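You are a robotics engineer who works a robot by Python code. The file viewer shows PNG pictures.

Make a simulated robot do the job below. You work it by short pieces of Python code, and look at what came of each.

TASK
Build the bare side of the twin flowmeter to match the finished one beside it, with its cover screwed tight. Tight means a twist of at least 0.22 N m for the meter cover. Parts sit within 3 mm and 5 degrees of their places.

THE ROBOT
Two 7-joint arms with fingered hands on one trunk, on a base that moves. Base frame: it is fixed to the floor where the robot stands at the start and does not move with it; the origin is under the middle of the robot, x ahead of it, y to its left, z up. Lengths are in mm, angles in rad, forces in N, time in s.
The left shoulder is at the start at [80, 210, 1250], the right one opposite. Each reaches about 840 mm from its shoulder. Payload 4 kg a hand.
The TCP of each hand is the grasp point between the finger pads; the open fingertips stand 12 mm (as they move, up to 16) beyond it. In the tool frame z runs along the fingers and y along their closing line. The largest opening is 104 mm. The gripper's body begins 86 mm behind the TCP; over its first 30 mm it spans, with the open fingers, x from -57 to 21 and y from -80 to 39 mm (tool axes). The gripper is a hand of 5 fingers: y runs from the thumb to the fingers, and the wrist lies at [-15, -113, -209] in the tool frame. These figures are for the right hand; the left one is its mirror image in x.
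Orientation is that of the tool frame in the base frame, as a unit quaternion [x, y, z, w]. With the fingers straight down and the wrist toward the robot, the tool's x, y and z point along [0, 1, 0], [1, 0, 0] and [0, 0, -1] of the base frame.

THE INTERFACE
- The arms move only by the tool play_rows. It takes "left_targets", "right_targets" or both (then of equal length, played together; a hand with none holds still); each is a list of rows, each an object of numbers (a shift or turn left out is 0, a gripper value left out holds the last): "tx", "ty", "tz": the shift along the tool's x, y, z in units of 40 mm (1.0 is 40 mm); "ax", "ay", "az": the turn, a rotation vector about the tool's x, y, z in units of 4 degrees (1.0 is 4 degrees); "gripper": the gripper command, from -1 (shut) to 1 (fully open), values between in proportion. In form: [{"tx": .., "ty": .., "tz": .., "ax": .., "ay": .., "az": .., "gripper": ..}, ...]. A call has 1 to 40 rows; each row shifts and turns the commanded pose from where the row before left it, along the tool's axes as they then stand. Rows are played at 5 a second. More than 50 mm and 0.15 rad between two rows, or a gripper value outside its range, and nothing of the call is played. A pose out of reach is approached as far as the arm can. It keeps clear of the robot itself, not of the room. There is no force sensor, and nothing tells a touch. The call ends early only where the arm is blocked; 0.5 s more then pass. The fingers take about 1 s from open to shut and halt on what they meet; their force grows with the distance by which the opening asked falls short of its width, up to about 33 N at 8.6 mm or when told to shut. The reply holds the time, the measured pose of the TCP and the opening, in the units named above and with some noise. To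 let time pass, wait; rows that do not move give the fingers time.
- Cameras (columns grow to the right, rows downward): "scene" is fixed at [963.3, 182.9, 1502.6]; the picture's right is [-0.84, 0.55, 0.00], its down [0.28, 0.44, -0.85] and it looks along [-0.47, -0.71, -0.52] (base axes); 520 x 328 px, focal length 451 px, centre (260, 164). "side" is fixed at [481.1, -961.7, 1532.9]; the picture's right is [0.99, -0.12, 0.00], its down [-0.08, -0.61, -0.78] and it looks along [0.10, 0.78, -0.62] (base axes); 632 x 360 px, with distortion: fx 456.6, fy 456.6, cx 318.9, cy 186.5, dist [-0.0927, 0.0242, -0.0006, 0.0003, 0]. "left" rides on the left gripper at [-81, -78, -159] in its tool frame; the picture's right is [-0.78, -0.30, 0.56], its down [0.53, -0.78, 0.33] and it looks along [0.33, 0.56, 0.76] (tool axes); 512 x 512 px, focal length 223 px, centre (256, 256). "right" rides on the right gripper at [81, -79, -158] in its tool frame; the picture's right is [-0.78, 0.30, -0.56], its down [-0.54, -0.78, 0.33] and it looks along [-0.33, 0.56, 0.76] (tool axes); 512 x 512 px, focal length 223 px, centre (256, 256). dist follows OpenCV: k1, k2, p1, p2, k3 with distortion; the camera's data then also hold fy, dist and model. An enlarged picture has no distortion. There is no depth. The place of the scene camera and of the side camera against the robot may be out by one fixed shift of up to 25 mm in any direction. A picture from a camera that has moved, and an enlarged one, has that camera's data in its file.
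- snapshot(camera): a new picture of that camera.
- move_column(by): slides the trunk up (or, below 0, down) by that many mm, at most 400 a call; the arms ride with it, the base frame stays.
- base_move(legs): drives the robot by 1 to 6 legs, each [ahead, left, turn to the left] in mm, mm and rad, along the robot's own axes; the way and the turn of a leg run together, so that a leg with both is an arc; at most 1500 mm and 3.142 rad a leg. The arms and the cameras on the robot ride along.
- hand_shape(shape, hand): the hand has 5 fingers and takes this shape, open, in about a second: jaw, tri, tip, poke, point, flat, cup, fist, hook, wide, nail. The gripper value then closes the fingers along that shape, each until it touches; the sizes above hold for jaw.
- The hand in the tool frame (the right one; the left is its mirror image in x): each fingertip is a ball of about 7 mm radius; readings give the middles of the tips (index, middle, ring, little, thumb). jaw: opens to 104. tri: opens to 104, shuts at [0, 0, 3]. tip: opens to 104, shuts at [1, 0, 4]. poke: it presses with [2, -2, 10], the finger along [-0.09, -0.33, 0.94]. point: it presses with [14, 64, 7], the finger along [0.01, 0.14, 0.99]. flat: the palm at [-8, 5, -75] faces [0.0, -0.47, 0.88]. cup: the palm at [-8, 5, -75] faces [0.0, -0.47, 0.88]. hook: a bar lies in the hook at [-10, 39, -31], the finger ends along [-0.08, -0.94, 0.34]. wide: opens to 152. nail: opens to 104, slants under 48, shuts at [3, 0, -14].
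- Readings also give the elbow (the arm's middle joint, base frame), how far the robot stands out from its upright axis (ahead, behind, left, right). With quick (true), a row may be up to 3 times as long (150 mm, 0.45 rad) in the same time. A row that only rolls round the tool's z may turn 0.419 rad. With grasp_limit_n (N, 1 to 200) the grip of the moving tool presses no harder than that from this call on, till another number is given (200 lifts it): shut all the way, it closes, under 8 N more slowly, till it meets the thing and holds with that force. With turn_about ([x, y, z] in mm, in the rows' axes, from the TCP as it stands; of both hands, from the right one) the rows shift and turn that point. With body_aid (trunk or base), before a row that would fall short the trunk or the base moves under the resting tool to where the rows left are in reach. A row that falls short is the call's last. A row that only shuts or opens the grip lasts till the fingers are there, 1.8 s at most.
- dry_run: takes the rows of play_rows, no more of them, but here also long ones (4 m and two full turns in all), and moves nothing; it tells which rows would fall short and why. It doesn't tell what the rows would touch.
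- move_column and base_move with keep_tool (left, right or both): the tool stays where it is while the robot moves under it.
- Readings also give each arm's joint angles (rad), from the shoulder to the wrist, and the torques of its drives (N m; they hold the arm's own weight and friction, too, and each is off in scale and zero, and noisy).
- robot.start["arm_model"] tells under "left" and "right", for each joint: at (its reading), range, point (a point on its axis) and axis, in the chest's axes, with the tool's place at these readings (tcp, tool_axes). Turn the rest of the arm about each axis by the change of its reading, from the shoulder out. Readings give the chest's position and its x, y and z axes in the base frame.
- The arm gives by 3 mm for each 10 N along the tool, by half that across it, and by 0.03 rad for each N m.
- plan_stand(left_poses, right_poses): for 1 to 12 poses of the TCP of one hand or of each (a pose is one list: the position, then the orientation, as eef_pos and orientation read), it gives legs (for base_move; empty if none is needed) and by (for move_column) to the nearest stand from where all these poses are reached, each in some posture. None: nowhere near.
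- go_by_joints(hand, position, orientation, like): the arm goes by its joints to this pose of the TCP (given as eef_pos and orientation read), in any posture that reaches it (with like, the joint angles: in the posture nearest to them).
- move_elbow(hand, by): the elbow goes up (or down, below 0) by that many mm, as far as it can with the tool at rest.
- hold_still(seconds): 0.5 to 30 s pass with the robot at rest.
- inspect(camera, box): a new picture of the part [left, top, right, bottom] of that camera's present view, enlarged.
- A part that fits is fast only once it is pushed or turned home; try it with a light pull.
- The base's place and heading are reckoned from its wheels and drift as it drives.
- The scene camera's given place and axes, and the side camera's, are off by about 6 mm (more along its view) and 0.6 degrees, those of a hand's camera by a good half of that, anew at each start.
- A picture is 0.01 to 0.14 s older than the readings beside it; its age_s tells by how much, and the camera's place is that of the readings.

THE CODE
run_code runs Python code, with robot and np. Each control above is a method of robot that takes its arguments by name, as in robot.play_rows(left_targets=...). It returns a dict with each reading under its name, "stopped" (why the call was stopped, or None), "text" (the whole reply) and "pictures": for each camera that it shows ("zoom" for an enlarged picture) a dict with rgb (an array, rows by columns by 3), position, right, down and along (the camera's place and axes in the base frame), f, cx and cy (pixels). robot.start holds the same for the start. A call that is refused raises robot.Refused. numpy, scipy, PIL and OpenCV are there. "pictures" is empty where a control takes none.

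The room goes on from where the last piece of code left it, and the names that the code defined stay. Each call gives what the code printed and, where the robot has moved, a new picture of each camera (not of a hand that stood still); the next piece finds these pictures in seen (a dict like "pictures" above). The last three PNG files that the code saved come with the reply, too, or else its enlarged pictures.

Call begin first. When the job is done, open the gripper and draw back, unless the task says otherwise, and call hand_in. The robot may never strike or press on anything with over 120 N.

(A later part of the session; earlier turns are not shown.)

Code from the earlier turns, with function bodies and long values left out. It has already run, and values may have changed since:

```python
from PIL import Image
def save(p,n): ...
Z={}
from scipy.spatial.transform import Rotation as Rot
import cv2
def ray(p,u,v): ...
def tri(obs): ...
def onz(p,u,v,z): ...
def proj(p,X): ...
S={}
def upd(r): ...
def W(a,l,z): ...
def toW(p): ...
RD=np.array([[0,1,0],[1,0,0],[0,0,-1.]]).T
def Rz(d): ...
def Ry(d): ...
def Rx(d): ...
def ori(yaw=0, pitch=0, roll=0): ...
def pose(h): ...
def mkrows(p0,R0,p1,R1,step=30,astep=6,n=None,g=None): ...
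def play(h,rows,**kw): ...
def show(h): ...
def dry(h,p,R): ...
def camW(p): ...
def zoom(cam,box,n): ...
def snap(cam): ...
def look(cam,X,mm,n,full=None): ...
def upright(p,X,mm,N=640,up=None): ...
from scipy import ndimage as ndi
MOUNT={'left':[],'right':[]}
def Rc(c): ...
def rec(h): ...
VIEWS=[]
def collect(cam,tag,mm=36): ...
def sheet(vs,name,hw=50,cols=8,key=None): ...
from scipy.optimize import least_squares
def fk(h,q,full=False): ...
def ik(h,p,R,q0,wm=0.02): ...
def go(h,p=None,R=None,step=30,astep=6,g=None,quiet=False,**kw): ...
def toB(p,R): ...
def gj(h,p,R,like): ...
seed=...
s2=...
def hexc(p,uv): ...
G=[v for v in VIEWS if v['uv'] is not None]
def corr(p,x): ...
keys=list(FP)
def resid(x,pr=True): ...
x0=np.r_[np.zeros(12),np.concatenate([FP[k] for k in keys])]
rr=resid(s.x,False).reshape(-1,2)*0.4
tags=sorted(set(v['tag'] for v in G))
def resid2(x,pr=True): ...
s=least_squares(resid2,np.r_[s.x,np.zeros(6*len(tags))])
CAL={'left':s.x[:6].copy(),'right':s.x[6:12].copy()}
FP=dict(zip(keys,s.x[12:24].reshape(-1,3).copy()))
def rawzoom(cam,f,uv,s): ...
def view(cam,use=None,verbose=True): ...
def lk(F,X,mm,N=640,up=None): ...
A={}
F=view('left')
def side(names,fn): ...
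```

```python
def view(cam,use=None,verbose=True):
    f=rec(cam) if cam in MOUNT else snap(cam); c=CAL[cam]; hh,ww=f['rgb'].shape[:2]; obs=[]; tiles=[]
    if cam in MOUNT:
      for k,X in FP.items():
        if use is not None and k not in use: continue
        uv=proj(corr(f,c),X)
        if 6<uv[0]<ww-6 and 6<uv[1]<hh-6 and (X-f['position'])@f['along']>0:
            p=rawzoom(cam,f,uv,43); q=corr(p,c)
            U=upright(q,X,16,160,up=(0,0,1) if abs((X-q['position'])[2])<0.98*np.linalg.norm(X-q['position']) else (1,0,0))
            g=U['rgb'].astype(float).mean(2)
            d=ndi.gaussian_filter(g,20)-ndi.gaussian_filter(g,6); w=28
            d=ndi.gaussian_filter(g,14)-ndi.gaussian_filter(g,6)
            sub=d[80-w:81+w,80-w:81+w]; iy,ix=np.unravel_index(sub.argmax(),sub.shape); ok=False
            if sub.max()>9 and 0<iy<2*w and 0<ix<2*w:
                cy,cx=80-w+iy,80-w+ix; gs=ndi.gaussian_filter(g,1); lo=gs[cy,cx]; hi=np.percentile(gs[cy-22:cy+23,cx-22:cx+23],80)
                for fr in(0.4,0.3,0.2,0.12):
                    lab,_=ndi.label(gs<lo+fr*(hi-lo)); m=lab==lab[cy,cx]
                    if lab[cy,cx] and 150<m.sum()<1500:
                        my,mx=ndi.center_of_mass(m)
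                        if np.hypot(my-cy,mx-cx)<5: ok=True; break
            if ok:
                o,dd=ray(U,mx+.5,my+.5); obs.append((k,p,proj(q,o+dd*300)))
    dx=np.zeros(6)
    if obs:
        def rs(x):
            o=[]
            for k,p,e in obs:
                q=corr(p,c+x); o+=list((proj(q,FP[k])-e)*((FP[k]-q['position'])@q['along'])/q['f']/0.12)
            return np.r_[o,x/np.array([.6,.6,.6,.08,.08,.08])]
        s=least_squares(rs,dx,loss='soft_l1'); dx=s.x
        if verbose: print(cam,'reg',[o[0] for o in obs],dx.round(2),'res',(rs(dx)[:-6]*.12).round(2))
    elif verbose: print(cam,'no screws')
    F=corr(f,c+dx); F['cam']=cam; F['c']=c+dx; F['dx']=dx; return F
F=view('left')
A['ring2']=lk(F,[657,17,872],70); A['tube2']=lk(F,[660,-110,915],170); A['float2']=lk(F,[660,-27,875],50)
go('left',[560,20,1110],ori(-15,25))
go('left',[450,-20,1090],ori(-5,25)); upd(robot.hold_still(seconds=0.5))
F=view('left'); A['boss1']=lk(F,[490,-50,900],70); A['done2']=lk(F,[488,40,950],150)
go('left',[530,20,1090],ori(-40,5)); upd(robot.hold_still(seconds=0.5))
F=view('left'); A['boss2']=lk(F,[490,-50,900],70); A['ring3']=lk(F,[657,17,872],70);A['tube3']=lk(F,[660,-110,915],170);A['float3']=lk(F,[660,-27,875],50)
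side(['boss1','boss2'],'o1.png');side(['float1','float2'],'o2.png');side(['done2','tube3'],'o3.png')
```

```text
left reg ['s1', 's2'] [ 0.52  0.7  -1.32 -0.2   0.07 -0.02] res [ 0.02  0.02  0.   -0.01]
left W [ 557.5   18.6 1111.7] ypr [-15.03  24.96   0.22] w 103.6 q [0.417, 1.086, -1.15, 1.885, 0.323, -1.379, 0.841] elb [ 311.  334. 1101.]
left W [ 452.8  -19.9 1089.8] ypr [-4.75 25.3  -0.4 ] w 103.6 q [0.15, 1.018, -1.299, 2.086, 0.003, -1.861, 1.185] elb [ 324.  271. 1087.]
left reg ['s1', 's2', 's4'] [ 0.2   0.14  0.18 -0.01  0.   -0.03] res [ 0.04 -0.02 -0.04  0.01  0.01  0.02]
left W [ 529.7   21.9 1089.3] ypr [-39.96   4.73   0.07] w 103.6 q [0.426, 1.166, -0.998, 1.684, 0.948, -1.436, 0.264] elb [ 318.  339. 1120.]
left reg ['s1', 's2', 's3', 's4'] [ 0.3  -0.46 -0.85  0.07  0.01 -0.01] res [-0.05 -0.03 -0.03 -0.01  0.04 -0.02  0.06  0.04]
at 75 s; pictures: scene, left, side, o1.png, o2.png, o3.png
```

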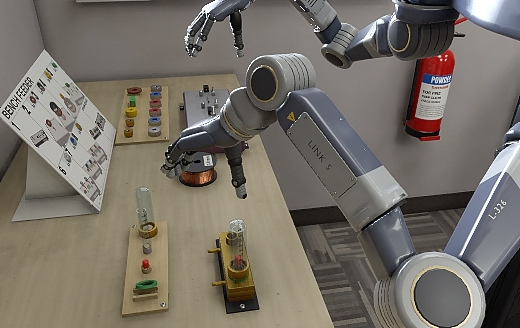

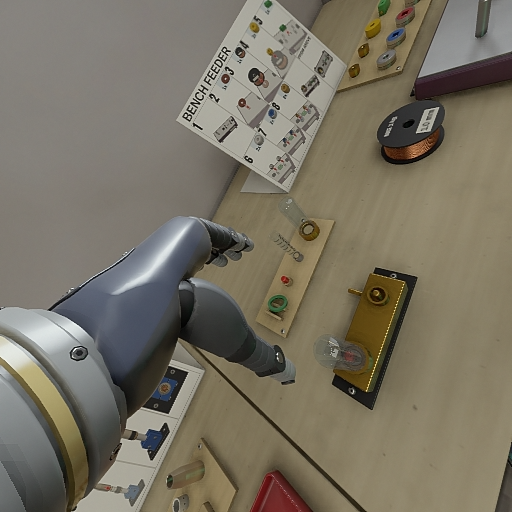

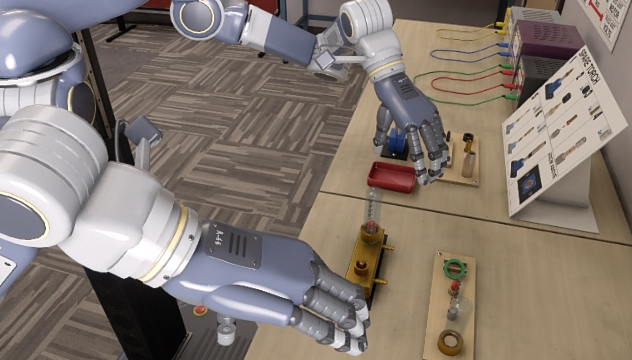

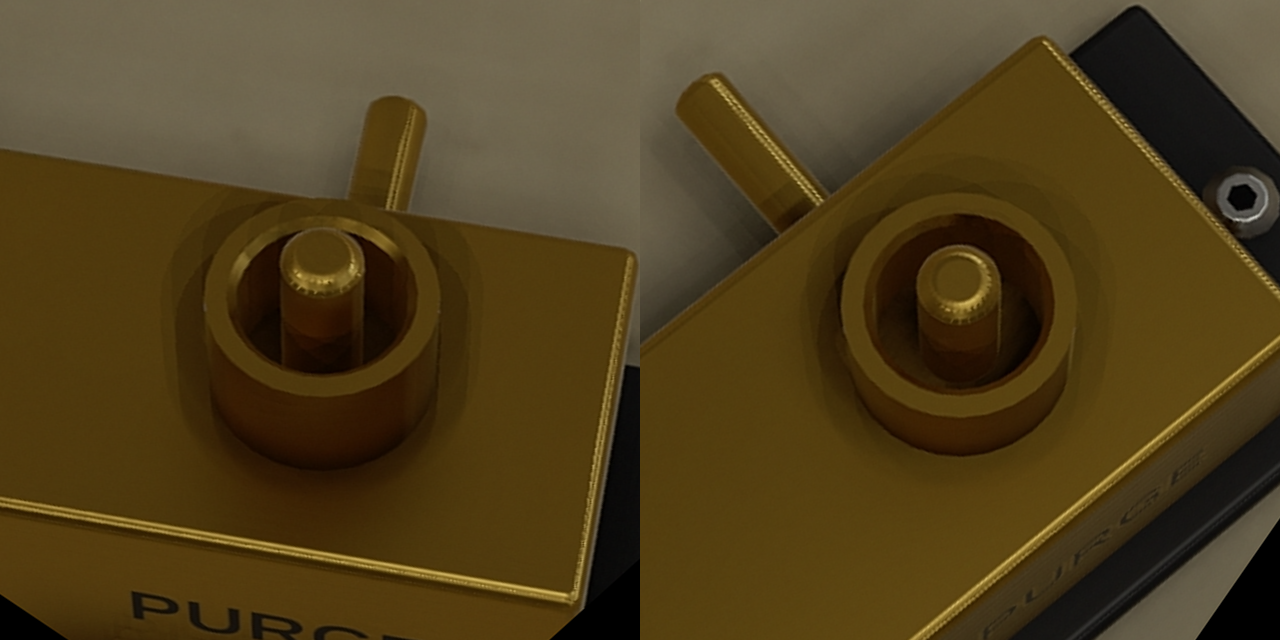

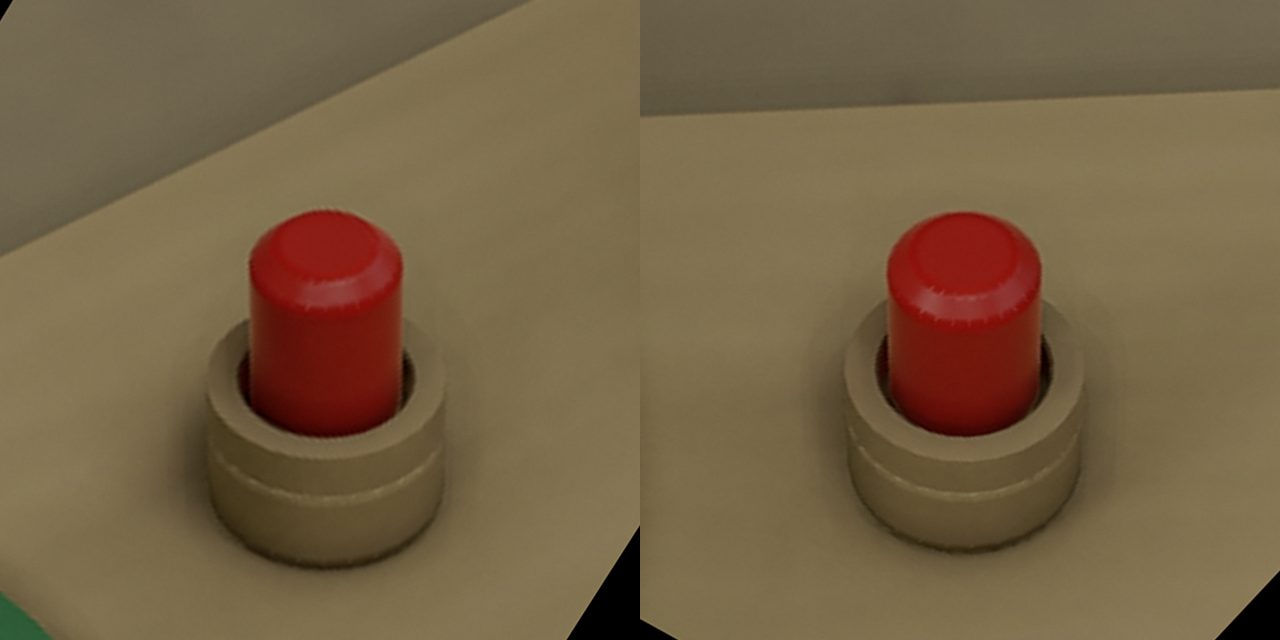

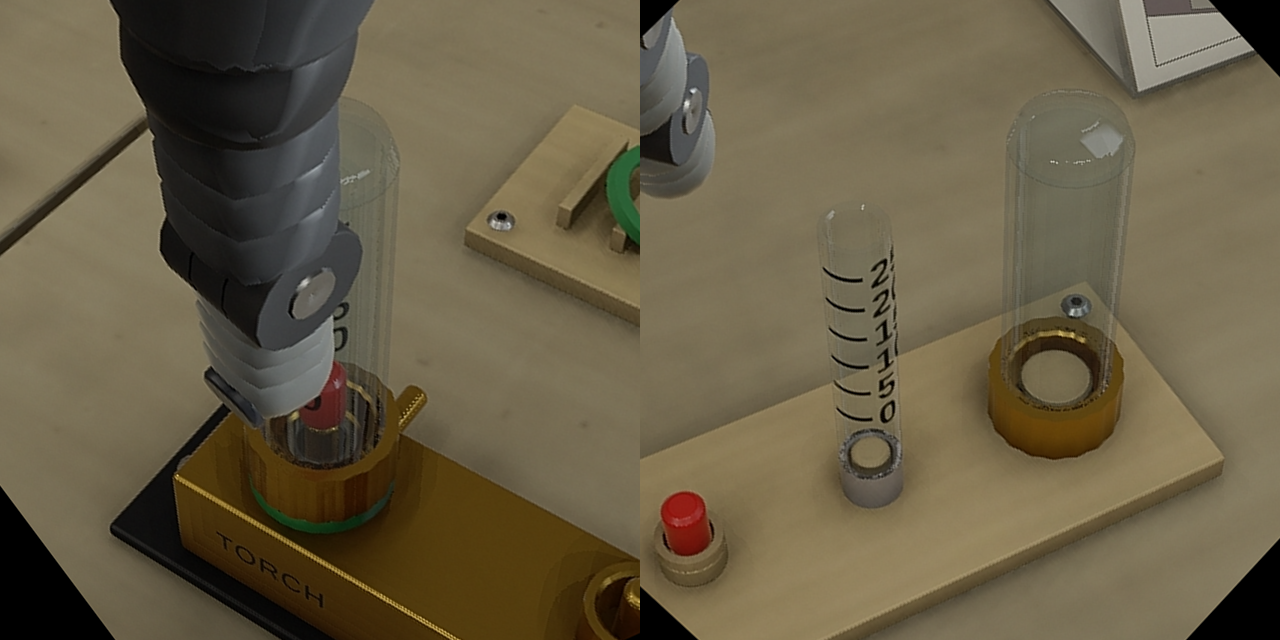

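```python
TH=np.linspace(0,2*np.pi,361)
def circ(c,r,n=(0,0,1)):
    n=np.array(n,float); n/=np.linalg.norm(n); e1=np.cross([0,1,0.],n) if abs(n[1])<0.9 else np.cross([1,0,0.],n); e1/=np.linalg.norm(e1); e2=np.cross(n,e1)
    return np.asarray(c,float)+r*(np.outer(np.cos(TH),e1)+np.outer(np.sin(TH),e2))
def cdist(p,c,r,n,pts):
    uv=proj(p,circ(c,r,n)); sc=((np.asarray(c)-p['position'])@p['along'])/p['f']; out=[]
    for q in pts:
        q=np.array(q,float); d=np.linalg.norm(uv[:-1]-q,axis=1); i=d.argmin(); t=uv[i+1]-uv[i-1 if i else -2]; t/=np.linalg.norm(t)+1e-9
        out.append((t[0]*(q-uv[i])[1]-t[1]*(q-uv[i])[0])*sc)
    return out
def fitc(obs,c0,r0,n=(0,0,1),fix=None):
    def un(x):
        x=x.copy()
        if fix:
            for k,v in fix.items(): x[k]=v
        return x
    def rs(x):
        y=un(x); return np.r_[np.concatenate([cdist(A[p] if isinstance(p,str) else p,y[:3],y[3],n,pts) for p,pts in obs]),1e-4*(x-np.r_[c0,r0])]
    s=least_squares(rs,np.r_[c0,r0].astype(float),diff_step=1e-5); y=un(s.x); return y[:3].round(2),round(2*y[3],2),round(float(np.abs(s.fun[:-4]).max()),2)
def draw(p,circles=(),pts=(),lines=()):
    p=A[p] if isinstance(p,str) else p; q=dict(p); im=p['rgb'].copy()
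    for c in circles:
        uv=proj(p,circ(*c))
        for u,v in uv[::4]: cv2.circle(im,(int(u),int(v)),1,(0,255,255),-1)
    for X in pts:
        u,v=proj(p,X); cv2.drawMarker(im,(int(u),int(v)),(255,0,255),0,14,1)
    for a,b in lines:
        cv2.line(im,tuple(int(x) for x in proj(p,a)),tuple(int(x) for x in proj(p,b)),(255,0,255),1)
    q['rgb']=im; return q
bt=fitc([('boss1',[(205,293),(440,300),(320,396),(323,199)]),('boss2',[(201,303),(436,303),(319,416),(319,193)])],[490,-50,905],13); print('boss top',bt)
print('boss in',fitc([('boss1',[(227,295),(418,297),(321,376),(322,216)]),('boss2',[(223,303),(414,303),(319,394),(319,214)])],[490,-50,905],10))
print('boss bot',fitc([('boss1',[(322,469)]),('boss2',[(318,455)])],[490,-50,885],13,fix={0:bt[0][0],1:bt[0][1],3:bt[1]/2}))
print('pin',tri([(A['boss1'],323,252),(A['boss2'],319,275)]))
print('float top',tri([(A['float1'],327,245),(A['float2'],325,255)]))
ft=fitc([('float1',[(250,266),(403,266),(326,310)]),('float2',[(248,270),(402,272),(324,326)])],[660,-27,880],6);print('float',ft)
ct=fitc([('float1',[(207,388),(446,388),(326,460)]),('float2',[(206,372),(446,372),(324,461)])],[660,-27,870],9);print('cup top',ct)
print('cup bot',fitc([('float1',[(326,568)]),('float2',[(324,551)])],[660,-27,856],9,fix={0:ct[0][0],1:ct[0][1],3:ct[1]/2}))
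print('tube peg',tri([(A['tube1'],247,494),(A['tube2'],226,442),(A['tube3'],230,452)]))
print('tube top',tri([(A['tube1'],239,203),(A['tube2'],207,194),(A['tube3'],215,227)]))
print('cover peg',tri([(A['tube1'],394,402),(A['tube2'],416,384),(A['tube3'],416,378)]))
print('cover dome base',tri([(A['tube1'],402,116),(A['tube2'],433,133),(A['tube3'],430,143)]))
# ring
def ringres(x):
    n=np.array([x[4],x[5],1.]); n/=np.linalg.norm(n); c=x[:3]
    o=cdist(A['ring1'],c,x[3],n,[(143,267),(200,233),(300,258),(400,320),(465,405),(420,445),(300,421),(200,362),(160,315)])
    o+=cdist(A['ring2'],c,x[3],n,[(260,152),(153,210),(150,280),(200,380),(330,452),(440,405),(457,340),(430,255),(350,180)])
    o+=cdist(A['ring1'],c-n*x[6],x[3],n,[(127,310),(160,365),(250,442),(390,482)])
    o+=cdist(A['ring2'],c-n*x[6],x[3],n,[(130,280),(170,385),(250,455),(330,479)])
    o+=cdist(A['ring1'],c,x[7],n,[(192,280),(225,260),(330,296),(422,385),(385,415)])
    o+=cdist(A['ring2'],c,x[7],n,[(270,191),(194,250),(230,360),(330,414),(408,335),(380,255)])
    return np.array(o)
s=least_squares(ringres,[657,17,872,19,0,-0.5,5,14],diff_step=1e-5); RG=s.x; print(RG.round(2),s.fun.round(1))
n=np.array([RG[4],RG[5],1]); n/=np.linalg.norm(n); print('tilt',np.degrees(np.arccos(n[2])))
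side([draw(k,[(RG[:3],RG[3],n),(RG[:3]-n*RG[6],RG[3],n),(RG[:3],RG[7],n)]) for k in('ring1','ring2','ring3')],'o1.png')
```

```text
boss top (array([490.49, -50.19, 904.31]), np.float64(25.39), 0.07)
boss in (array([490.47, -50.18, 904.48]), np.float64(20.58), 0.06)
boss bot (array([490.49, -50.19, 888.6 ]), np.float64(25.39), 0.02)
pin (array([490.6, -50.3, 913. ]), [0.2, 0.2])
float top (array([659.8, -27.4, 882.9]), [0.1, 0.1])
float (array([659.78, -27.39, 881.45]), np.float64(11.91), 0.18)
cup top (array([659.92, -27.49, 868.95]), np.float64(18.98), 0.24)
cup bot (array([659.92, -27.49, 857.28]), np.float64(18.98), 0.23)
tube peg (array([661.7, -82.4, 872.3]), [1.3, 2.1, 0.8])
tube top (array([660.8, -82.1, 963.1]), [1.1, 1.6, 0.6])
cover peg (array([ 662.3, -142.3,  871.6]), [1.6, 2.5, 0.9])
cover dome base (array([ 660.8, -140.7,  965.2]), [1.3, 1.5, 0.2])
[ 6.5987e+02  1.8810e+01  8.6961e+02  1.9760e+01  0.0000e+00 -6.3000e-01
  4.3200e+00  1.4240e+01] [-1.1 -1.5 -0.7 -0.1  1.6  1.   0.8  0.8  0.   0.6  1.   0.3 -0.5 -2.
 -1.2  0.3  1.1  0.8 -0.8 -0.1  1.1  1.5  0.3 -0.5 -1.1 -1.2 -1.6 -1.3
 -0.6  1.7  1.2  1.   0.6 -0.3 -1.3 -0.7  0.4]
tilt 32.207466808485826
at 75 s; pictures: o1.png
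```

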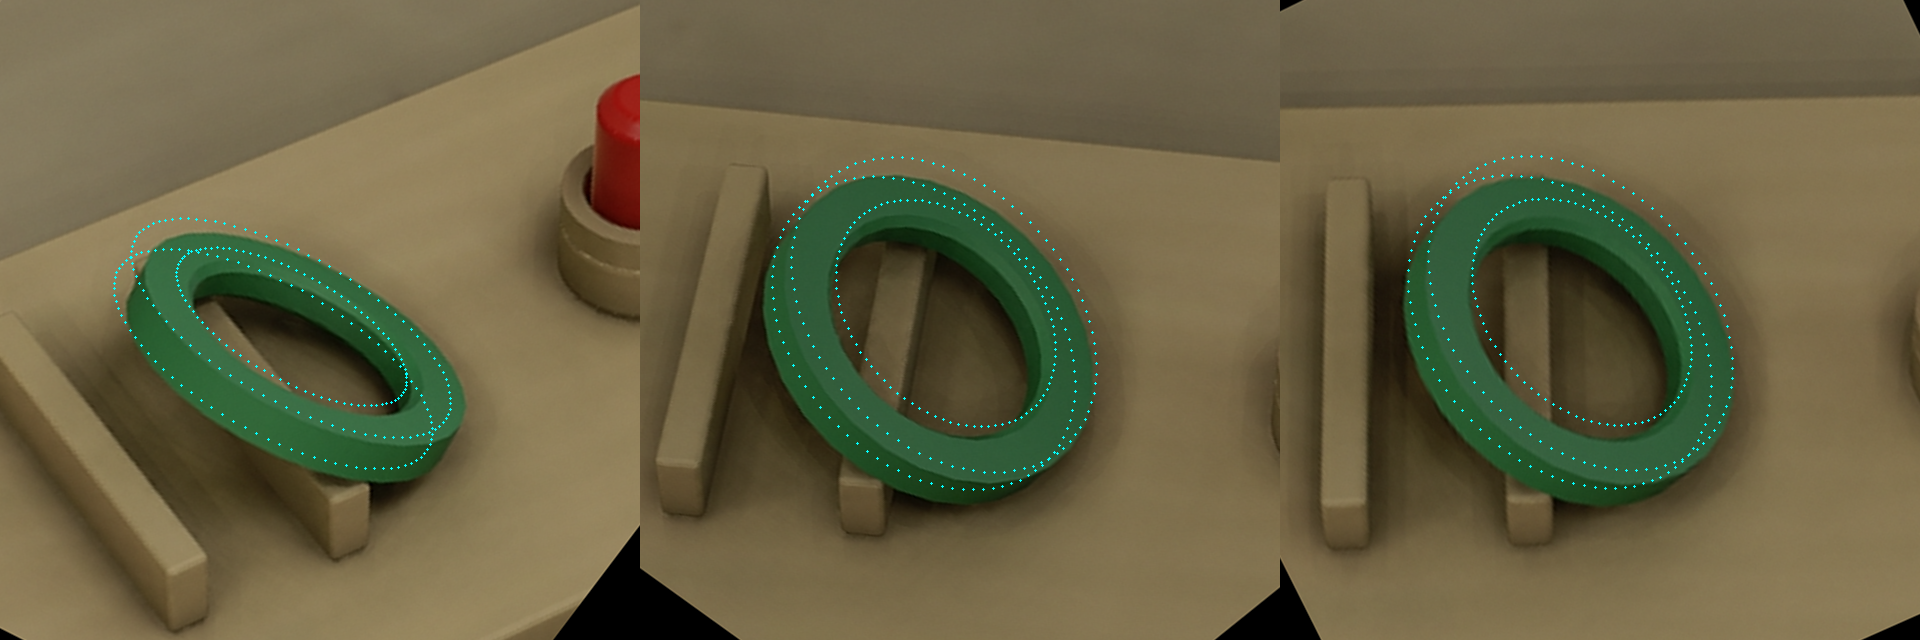

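```python
def gmask(p):
    im=ndi.gaussian_filter(p['rgb'].astype(float),(1,1,0)); r,g,b=im[...,0],im[...,1],im[...,2]
    m=(g-r)/(g+r+8)>0.13
    lab,n=ndi.label(m); 
    if n==0: return m
    sz=ndi.sum(m,lab,range(1,n+1)); return np.isin(lab,1+np.where(sz>200)[0])
def bpts(m,step=6):
    cs,_=cv2.findContours(m.astype(np.uint8),cv2.RETR_LIST,cv2.CHAIN_APPROX_NONE)
    return np.vstack([c[::step,0,:] for c in cs if len(c)>40]).astype(float)+.5
def sdconv(poly,pts):
    # signed distance to convex polygon (approx), + outside
    h=cv2.convexHull(poly.astype(np.float32),returnPoints=False)[:,0]; P_=poly[h]; e=np.roll(P_,-1,0)-P_; L=np.linalg.norm(e,axis=1); k=L>1e-6
    nrm=np.c_[e[k,1],-e[k,0]]/L[k,None]; P_=P_[k]
    if ((poly.mean(0)-P_)*nrm).sum(1).mean()>0: nrm=-nrm
    return ((pts[:,None,:]-P_[None])*nrm[None]).sum(2).max(1)
def ringsd(p,pts,c,n,ro,ri,h):
    t,b=c+n*h/2,c-n*h/2
    so=sdconv(np.vstack([proj(p,circ(t,ro,n)[::4]),proj(p,circ(b,ro,n)[::4])]),pts)
    t,b=c+n*(h/2-.8),c-n*(h/2-.8)
    si=np.maximum(sdconv(proj(p,circ(t,ri,n)[::4]),pts),sdconv(proj(p,circ(b,ri,n)[::4]),pts))
    return np.maximum(so,-si)*((c-p['position'])@p['along'])/p['f']
def fitring(ps,c0,n0,dims=None,loss='cauchy'):
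    ps=[A[p] if isinstance(p,str) else p for p in ps]; B=[bpts(gmask(p)) for p in ps]
    def rs(x):
        n=np.array([x[3],x[4],1.]); n/=np.linalg.norm(n); d=x[5:8] if dims is None else dims
        return np.concatenate([ringsd(p,b,c0+x[:3],n,*d) for p,b in zip(ps,B)])
    c0=np.array(c0,float); x=np.r_[0,0,0,n0[0]/n0[2],n0[1]/n0[2],[19.7,13.3,5] if dims is None else []]
    for fs in(2,.7,.2):
        s=least_squares(rs,x,loss=loss,f_scale=fs,x_scale=np.r_[1,1,1,.05,.05,[1,1,1] if dims is None else []]); x=s.x
    n=np.array([x[3],x[4],1.]); n/=np.linalg.norm(n)
    print('ring c',(c0+x[:3]).round(2),'n',n.round(3),'tilt',np.degrees(np.arccos(n[2])).round(1),'dims',x[5:].round(2),'inl',(np.abs(s.fun)<.3).mean().round(2))
    return c0+x[:3],n,(x[5:8] if dims is None else dims)
def rcirc(c,n,d): return [(c+n*d[2]/2,d[0],n),(c-n*d[2]/2,d[0],n),(c+n*d[2]/2,d[1],n)]
rc,rn,RDIM=fitring(['ring1','ring2','ring3'],[659,19,867],[0,-.55,.83])
side([draw(k,rcirc(rc,rn,RDIM)) for k in('ring1','ring2')],'o1.png')
print('tube peg',tri([(A['tube1'],247,494),(A['tube3'],230,452)]))
print('tube top',tri([(A['tube1'],239,203),(A['tube3'],215,227)]))
print('cover peg',tri([(A['tube1'],394,402),(A['tube3'],416,378)]))
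print('cover dome base',tri([(A['tube1'],402,116),(A['tube3'],430,143)]))
cs=[([660.8,-82.4,857.3],8.7),([660.8,-82.4,871.3],8.7),([660.8,-82.4,963],8.7),([661.7,-142,857.3],19.5),([661.7,-142,877],19.5),([661.7,-142,965],15.5)]
side([draw(k,cs) for k in('tube1','tube2','tube3')],'o2.png')
```

```text
ring c [656.77  20.24 868.55] n [ 0.015 -0.505  0.863] tilt 30.3 dims [19.3  13.55  5.26] inl 0.99
tube peg (array([661.1, -82.4, 871.5]), [0.3, 0.3])
tube top (array([660.8, -82.4, 961.9]), [0.2, 0.2])
cover peg (array([ 661.9, -142.7,  870. ]), [0.3, 0.3])
cover dome base (array([ 661.4, -141.8,  963.6]), [0.5, 0.5])
at 75 s; pictures: o1.png, o2.png
```

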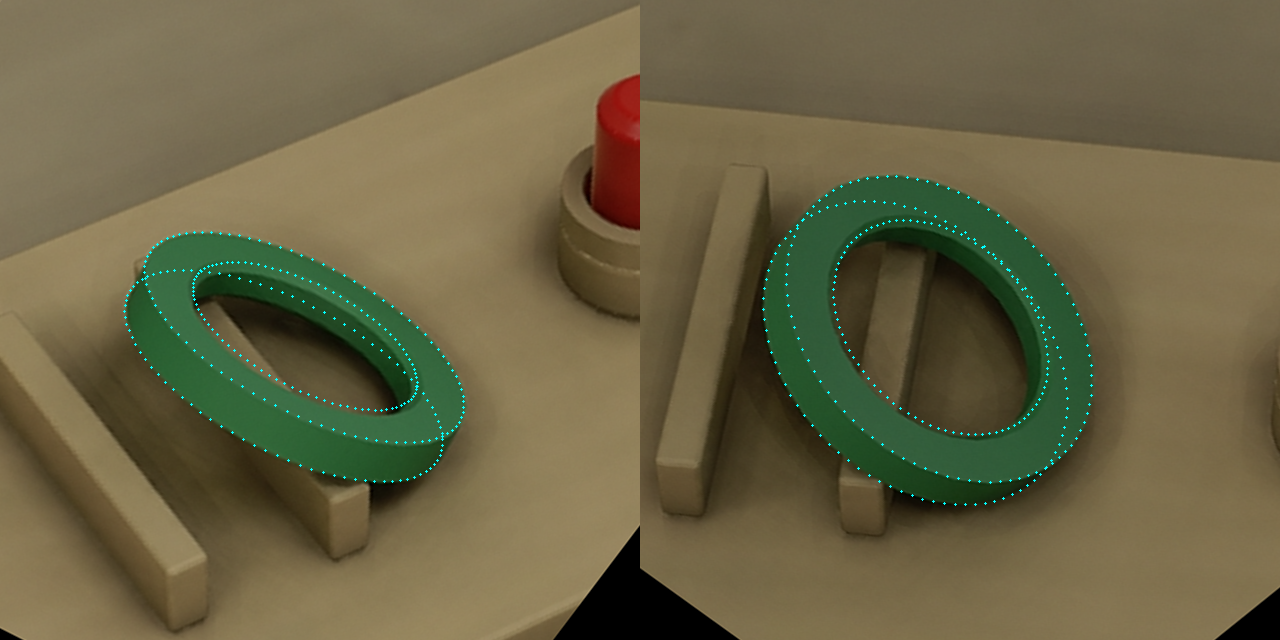

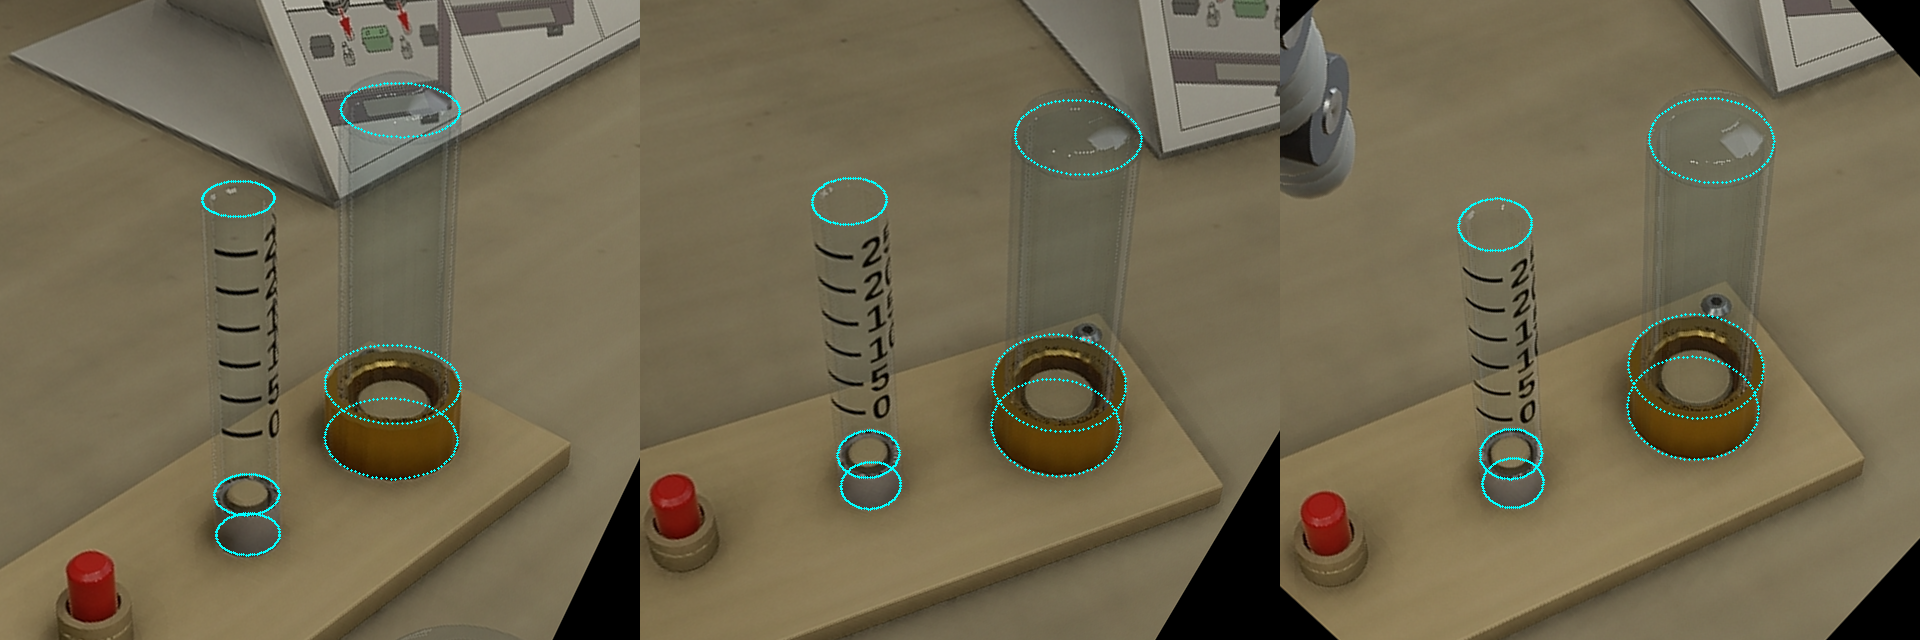

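```python
BOSS=np.array([490.5,-50.2,904.4])
go('left',[600,90,1100],ori(-5,5))
def grip(h,g,n=1,**kw):
    r=play(h,[{'gripper':float(g)}]*n,**kw); return r
def gw(w): return w/52-1
for sh in('tip','tri'):
    upd(robot.hand_shape(shape=sh,hand='left'))
    for w in(104,70,52,38,30,17,12):
        grip('left',gw(w),2); print(sh,w,S['left_width'],S['left_fingertips'])
    if sh=='tip': F=view('right'); t1=lk(F,pose('left')[0]+[0,0,30],220)
grip('left',gw(52),2)
F=view('right'); t2=lk(F,pose('left')[0]+[0,0,30],220); side([t1,t2],'o1.png')
print('rail',tri([(A['ring1'],350,487),(A['ring2'],222,483)]),onz(A['ring2'],222,535,857.3),onz(A['ring2'],42,516,857.3),onz(A['ring3'],248,544,857.3),onz(A['ring3'],68,548,857.3),onz(A['ring3'],68,180,865.5))
```

```text
left W [ 599.4   89.4 1100.1] ypr [-4.72  5.13 -0.12] w 103.6 q [0.393, 1.243, -0.997, 1.548, 0.639, -1.567, 0.716] elb [ 333.  337. 1138.]
tip 104 97.8 [[-0.2, 58.3, 2.1], [8.7, -4.2, -47.1], [24.4, -6.7, -55.3], [35.5, -9.2, -60.9], [-0.2, -60.5, 2.8]]
tip 70 72.0 [[-0.3, 40.5, 5.3], [9.1, -2.4, -46.7], [24.4, -6.7, -55.3], [35.9, -7.6, -62.1], [0.5, -42.6, 2.2]]
tip 52 50.0 [[0.1, 31.9, 3.9], [9.1, -2.4, -46.7], [24.4, -6.7, -55.3], [36.6, -8.7, -62.3], [0.1, -33.4, 3.1]]
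tip 38 37.0 [[-0.1, 24.6, 4.3], [8.2, -4.0, -47.0], [24.4, -6.7, -55.3], [36.4, -8.2, -62.1], [0.4, -26.1, 2.2]]
tip 30 29.0 [[0.7, 20.5, 4.6], [8.2, -4.0, -47.0], [24.3, -7.1, -55.8], [36.4, -8.2, -62.1], [0.1, -21.5, 2.9]]
tip 17 16.0 [[0.3, 14.4, 4.1], [7.4, -3.7, -47.3], [24.3, -7.1, -55.8], [36.9, -7.7, -62.4], [0.6, -15.3, 3.2]]
tip 12 13.0 [[-1.0, 12.0, 4.2], [9.1, -3.9, -48.0], [24.5, -7.1, -54.6], [36.5, -8.0, -61.7], [-0.4, -14.1, 3.4]]
right reg ['s1', 's2', 's4'] [ 0.26 -0.6  -0.26  0.08 -0.03 -0.01] res [-0.11  0.03  0.09  0.04  0.02 -0.13]
tri 104 98.8 [[-8.0, 57.6, 2.8], [8.5, 59.4, 3.4], [24.5, -7.1, -54.6], [36.5, -8.0, -61.7], [0.2, -59.2, 1.7]]
tri 70 70.0 [[-8.4, 42.0, 3.8], [8.4, 42.4, 4.5], [24.5, -7.1, -54.6], [36.5, -8.0, -61.7], [0.8, -42.4, 3.3]]
tri 52 50.8 [[-9.7, 33.2, 4.7], [8.7, 33.0, 4.2], [24.5, -7.1, -54.6], [36.4, -7.9, -61.9], [-0.3, -34.2, 2.2]]
tri 38 35.7 [[-9.2, 25.4, 3.3], [9.3, 25.9, 3.6], [24.5, -7.1, -54.6], [35.3, -7.5, -62.2], [0.1, -26.0, 2.3]]
tri 30 31.3 [[-8.5, 21.8, 2.9], [8.0, 20.8, 3.9], [24.5, -7.1, -54.6], [36.4, -8.3, -60.8], [-0.3, -22.7, 3.0]]
tri 17 15.8 [[-9.0, 15.0, 3.9], [9.0, 14.8, 3.9], [24.8, -7.3, -56.1], [36.9, -7.8, -61.6], [0.0, -14.0, 3.7]]
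tri 12 11.8 [[-7.5, 12.9, 3.9], [9.0, 13.5, 3.7], [25.1, -7.9, -55.6], [37.0, -8.3, -62.3], [-0.1, -12.6, 2.3]]
right reg ['s1', 's2', 's4'] [ 0.25 -0.64 -0.28  0.07 -0.03 -0.01] res [-0.11  0.04  0.09  0.04  0.02 -0.13]
rail (array([637.3,  24.6, 867.2]), [0.2, 0.2]) [637.25373535  24.82242634 857.3       ] [636.79211388  44.79286102 857.3       ] [637.34695672  25.00793769 857.3       ] [636.95038047  44.7263538  857.3       ] [680.91368057  45.58168982 865.5       ]
at 95 s; pictures: scene, left, side, o1.png
```

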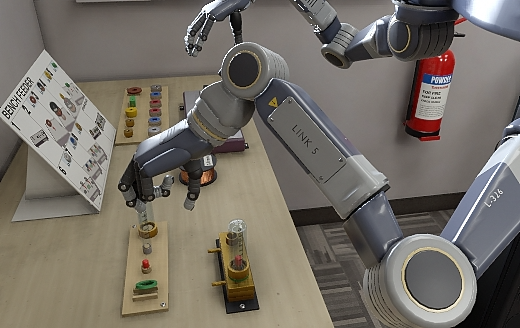

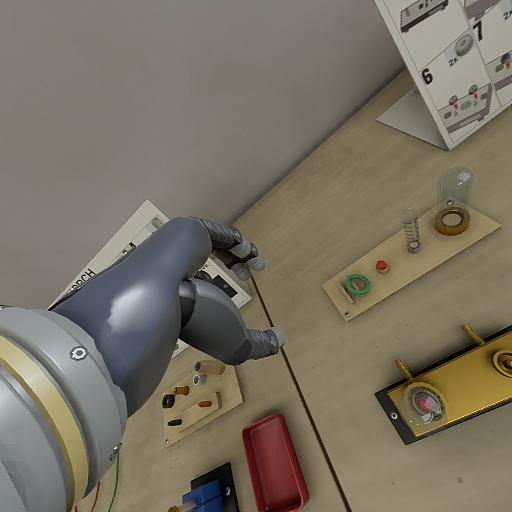

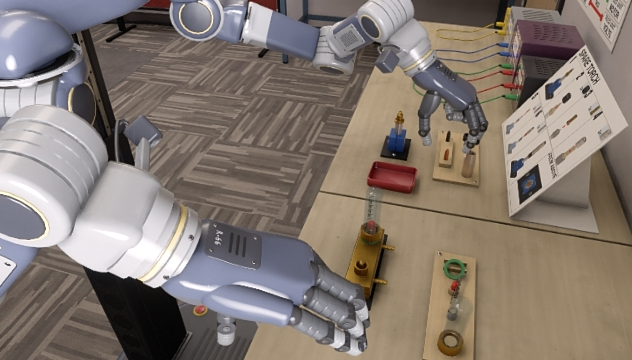

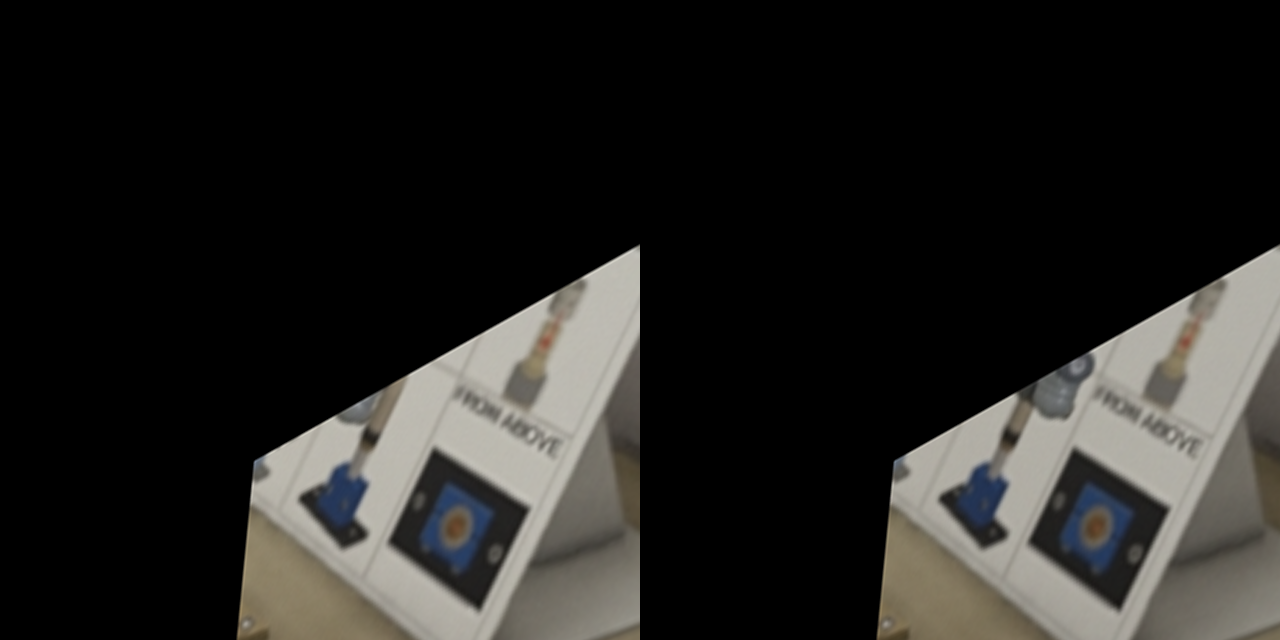

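```python
def segd(P_,a,b):
    t=np.clip((P_-a)@(b-a)/((b-a)@(b-a)),0,1); return np.linalg.norm(P_-a-t*(b-a))
zt=-rn; yt=np.array([1,0,0.])-zt[0]*zt; yt/=np.linalg.norm(yt); Rr=np.array([np.cross(yt,zt),yt,zt]).T
Rr=Rr@Rx(-1.5)
print(Rr.round(3))
# fingers' ball centres 2.5 mm above the ring's mid plane
pr=rc+rn*2.5-Rr@np.array([0,0.6,4.0]); 
for t in ([-8.7,25.5,4],[8.7,25.5,4],[0,-25.7,2.8]): X=pr+Rr@np.array(t); print(X.round(1),((X-rc)@rn).round(2))
DT=np.array([488.9,39.8,1008])
for P_,R_ in((pr,Rr),(pr+rn*50,Rr),(BOSS+[0,0,-8],ori(0)),(BOSS+[0,0,-8],ori(-20)),(BOSS+[0,0,-8],ori(20))):
    for q0 in([0.3,1.7,-1.5,1.4,1.0,-1.5,1.2],S['left_joint angles']):
        q,e,a=ik('left',P_,R_,np.array(q0)); pts=fk('left',q,True)[2]
        print(P_.round(),q.round(2),round(e,1),round(a,1),'elb',pts[3].round(),'wr',pts[5].round(),'clear',segd(DT,pts[3],pts[5]).round(),segd(DT,P_,pts[5]).round())
dry('left',pr+rn*120,Rr)
```

```text
[[ 0.     1.     0.011]
 [ 0.863 -0.005  0.505]
 [ 0.505  0.009 -0.863]]
[681.7  11.3 866.5] 3.15
[681.7  26.4 875.3] 3.15
[630.5  18.5 871.5] 3.01
[656.  17. 874.] [-0.32  1.28 -1.79  0.47  0.76 -1.2   0.95] 0.1 0.0 elb [ 360.  141. 1167.] wr [ 540.  -75. 1061.] clear 99.0 122.0
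[656.  17. 874.] [-0.32  1.17 -1.31  0.47  0.31 -1.25  0.85] 0.1 0.0 elb [ 345.  144. 1126.] wr [ 540.  -75. 1061.] clear 87.0 122.0
[657.  -8. 917.] [-0.37  1.36 -1.76  0.45  0.79 -1.26  0.9 ] 0.1 0.0 elb [ 360.  125. 1188.] wr [ 541. -100. 1105.] clear 140.0 144.0
[657.  -8. 917.] [-0.38  1.25 -1.28  0.45  0.34 -1.32  0.81] 0.1 0.0 elb [ 349.  127. 1148.] wr [ 541. -100. 1105.] clear 126.0 144.0
[490. -50. 896.] [ 0.09  1.27 -1.77  1.5   0.62 -1.34  1.61] 0.0 0.0 elb [ 364.  260. 1163.] wr [ 377.  -35. 1106.] clear 159.0 98.0
[490. -50. 896.] [ 0.08  0.86 -1.3   1.5   0.22 -1.51  1.23] 0.0 0.0 elb [ 300.  249. 1047.] wr [ 377.  -35. 1106.] clear 155.0 98.0
[490. -50. 896.] [ 0.22  1.28 -1.8   1.55  0.65 -1.08  1.27] 0.0 0.0 elb [ 356.  295. 1166.] wr [ 389.    3. 1106.] clear 145.0 81.0
[490. -50. 896.] [ 0.22  0.84 -1.34  1.55  0.35 -1.29  0.86] 0.0 0.0 elb [ 290.  280. 1045.] wr [ 389.    3. 1106.] clear 143.0 81.0
[490. -50. 896.] [-0.04  1.27 -1.72  1.37  0.67 -1.55  1.89] 0.0 0.0 elb [ 367.  220. 1161.] wr [ 379.  -75. 1106.] clear 163.0 112.0
[490. -50. 896.] [-0.08  0.89 -1.24  1.37  0.18 -1.71  1.54] 0.0 0.0 elb [ 309.  213. 1054.] wr [ 379.  -75. 1106.] clear 157.0 112.0
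every row is in reach
left fingertips at the last pose, as now bent (base frame): [[812.0, -502.0, 970.0], [818.0, -488.0, 979.0], [773.0, -485.0, 1037.0], [776.0, -479.0, 1049.0], [753.0, -468.0, 974.0]]
at 95 s; pictures: scene, side
```

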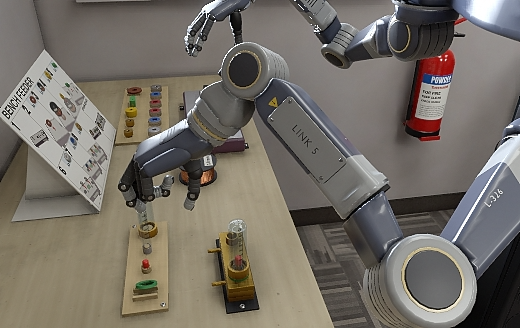

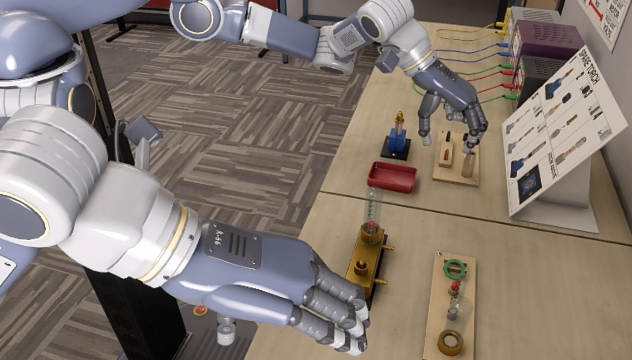

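```python
PIN=np.array([490.55,-50.25,913.0]); FT=np.array([659.8,-27.4,882.9])
fix={'scene':[(camW(Z['a']),(348.5,254.5),FP['s1']),(camW(Z['e']),(215.5,188),FP['s2']),(Z['fa'],(408,283),FP['s3']),(Z['fa'],(160,278),FP['s1']),(Z['fa'],(70,35),FP['s2']),(camW(Z['d']),(247,84),PIN),(camW(Z['a']),(256,32),FT)],
'side':[(camW(Z['b']),(192,49),FP['s1']),(camW(Z['b']),(283,223),FT),(camW(Z['c']),(282,146),PIN),(camW(Z['c']),(254.5,302),FP['s4']),(camW(Z['c']),(590,114),FP['s1']),(Z['fb'],(166,209),FP['s4']),(Z['fb'],(400,305),np.array([661.9,-142.5,870.3]))]}
for cam,ob in fix.items():
    def rs(x):
        o=[]
        for p,uv,X in ob:
            q=corr(p,x); o+=list((proj(q,X)-uv)*((X-q['position'])@q['along'])/q['f']/0.3)
        return np.r_[o,x/np.array([15,15,15,.6,.6,.6])]
    s=least_squares(rs,np.zeros(6),loss='soft_l1'); CAL[cam]=s.x; print(cam,s.x.round(2),(rs(s.x)[:-6]*.3).round(1))
pr=pr-rn*0.6
upd(robot.move_elbow(hand='left',by=100)); show('left')
go('left',pr+[0,0,150],Rr)
upd(robot.move_elbow(hand='left',by=60)); show('left')
go('left',pr+[0,0,70],Rr)
```

```text
scene [-1.09  8.48  3.03  0.04  0.34 -0.47] [ 0.   0.1 -0.   0.5 -0.6  0.2  0.  -0.1 -0.1 -0.2  0.1 -0.8  0.2  0. ]
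side [11.21 18.21 -0.89  0.73 -0.39  0.62] [-0.2  0.3  0.6 -0.1 -0.4 -0.3  0.3  0.5 -0.2 -0.2  0.6 -0.4 -0.3  0.5]
left W [ 599.4   89.3 1099.9] ypr [-4.82  5.13 -0.11] w 50.3 q [0.525, 1.559, -1.396, 1.55, 0.96, -1.3, 0.965] elb [ 326.  382. 1247.]
left W [ 654.6   18.6 1023.9] ypr [-0.45  0.09 30.46] w 50.3 q [-0.173, 1.522, -1.66, 0.773, 0.78, -1.47, 0.841] elb [ 377.  180. 1243.]
left W [ 656.    17.1 1024.6] ypr [-0.47  0.18 30.4 ] w 50.3 q [-0.227, 1.689, -2.105, 0.773, 1.204, -1.318, 0.944] elb [ 371.  163. 1304.]
left W [656.2  17.6 942.9] ypr [-0.45  0.68 30.51] w 50.3 q [-0.26, 1.517, -2.122, 0.686, 1.1, -1.229, 1.025] elb [ 374.  152. 1250.]
at 100 s; pictures: scene, left, side
```

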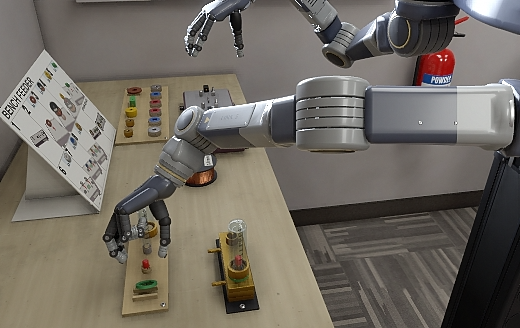

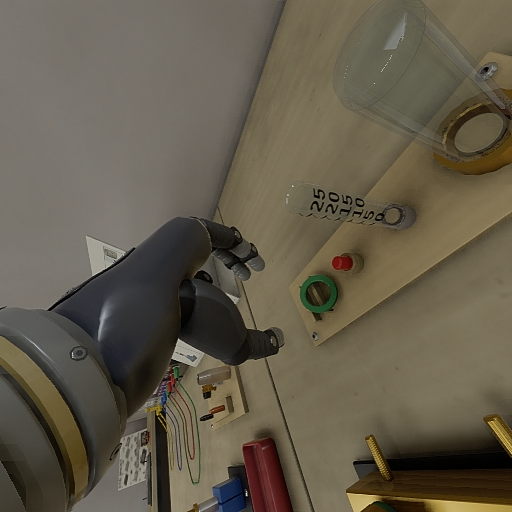

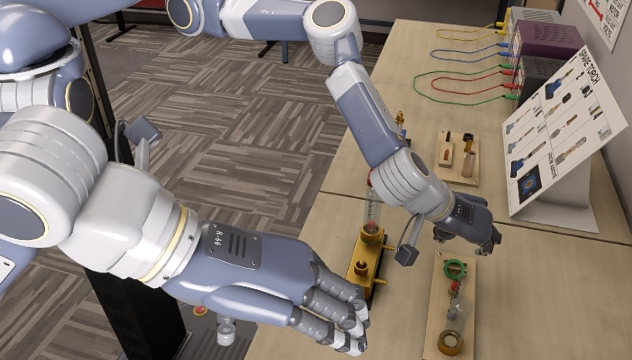

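```python
def mount(h):
    return np.mean([m[0] for m in MOUNT[h]],0), Rot.from_matrix(np.array([m[1] for m in MOUNT[h]])).mean().as_matrix()
def hpose(F):
    h=F['cam']; t,Rm=mount(h); c=CAL[h]
    t2=t+Rm@c[:3]; Rm2=Rm@Rot.from_rotvec(c[3:],degrees=True).as_matrix()
    R=Rc(F)@Rm2.T; return F['position']-R@t2, R
def balls(p,R,tips,F):
    return [(p+R@np.array(t),7,(p+R@np.array(t))-F['position']) for t in tips]
def ypr(R):
    e=Rot.from_matrix(R@RD.T).as_euler('ZYX',degrees=True); return np.round([e[0],-e[1],e[2]],2)
F=view('left'); A['tube4']=lk(F,[661,-82.4,912],130); A['cov4']=lk(F,[661.7,-142,920],150)
side([draw('tube4',cs[:3]),draw('cov4',cs[3:])],'o2.png')
go('left',pr+[0,0,20],Rr,step=15); upd(robot.hold_still(seconds=0.5))
F=view('left'); p,R=hpose(F); print(p.round(1),ypr(R),pr.round(1),ypr(Rr),S['left_fingertips'])
tips=[[-8.7,33,4.1],[8.7,33,4.1],[0,-33.4,2.8]]
a=lk(F,rc+[0,0,10],110); b=lk(view('scene'),rc+[0,0,10],110)
side([draw(x,balls(p,R,tips,x)+rcirc(rc,rn,RDIM)[:1]) for x in(a,b)],'o1.png')
```

```text
left reg ['s1', 's2'] [-0.22 -1.12 -0.87  0.03  0.01 -0.03] res [-0.    0.01 -0.   -0.03]
left W [656.6  17.7 894.1] ypr [ 0.22  0.31 29.86] w 50.3 q [-0.311, 1.393, -2.112, 0.545, 1.061, -1.161, 1.03] elb [ 367.  135. 1215.]
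left reg ['s2'] [ 0.16 -0.49 -1.09  0.03  0.02 -0.01] res [ 0.01 -0.02]
[656.7  17.7 893.3] [ 0.07  0.52 29.79] [656.2  17.3 873.6] [-0.31  0.53 30.31] [[-9.8, 33.0, 3.7], [8.9, 32.5, 3.7], [25.1, -7.9, -55.6], [37.0, -8.3, -62.3], [0.0, -34.3, 3.0]]
scene no screws
at 102 s; pictures: scene, left, side, o2.png, o1.png
```

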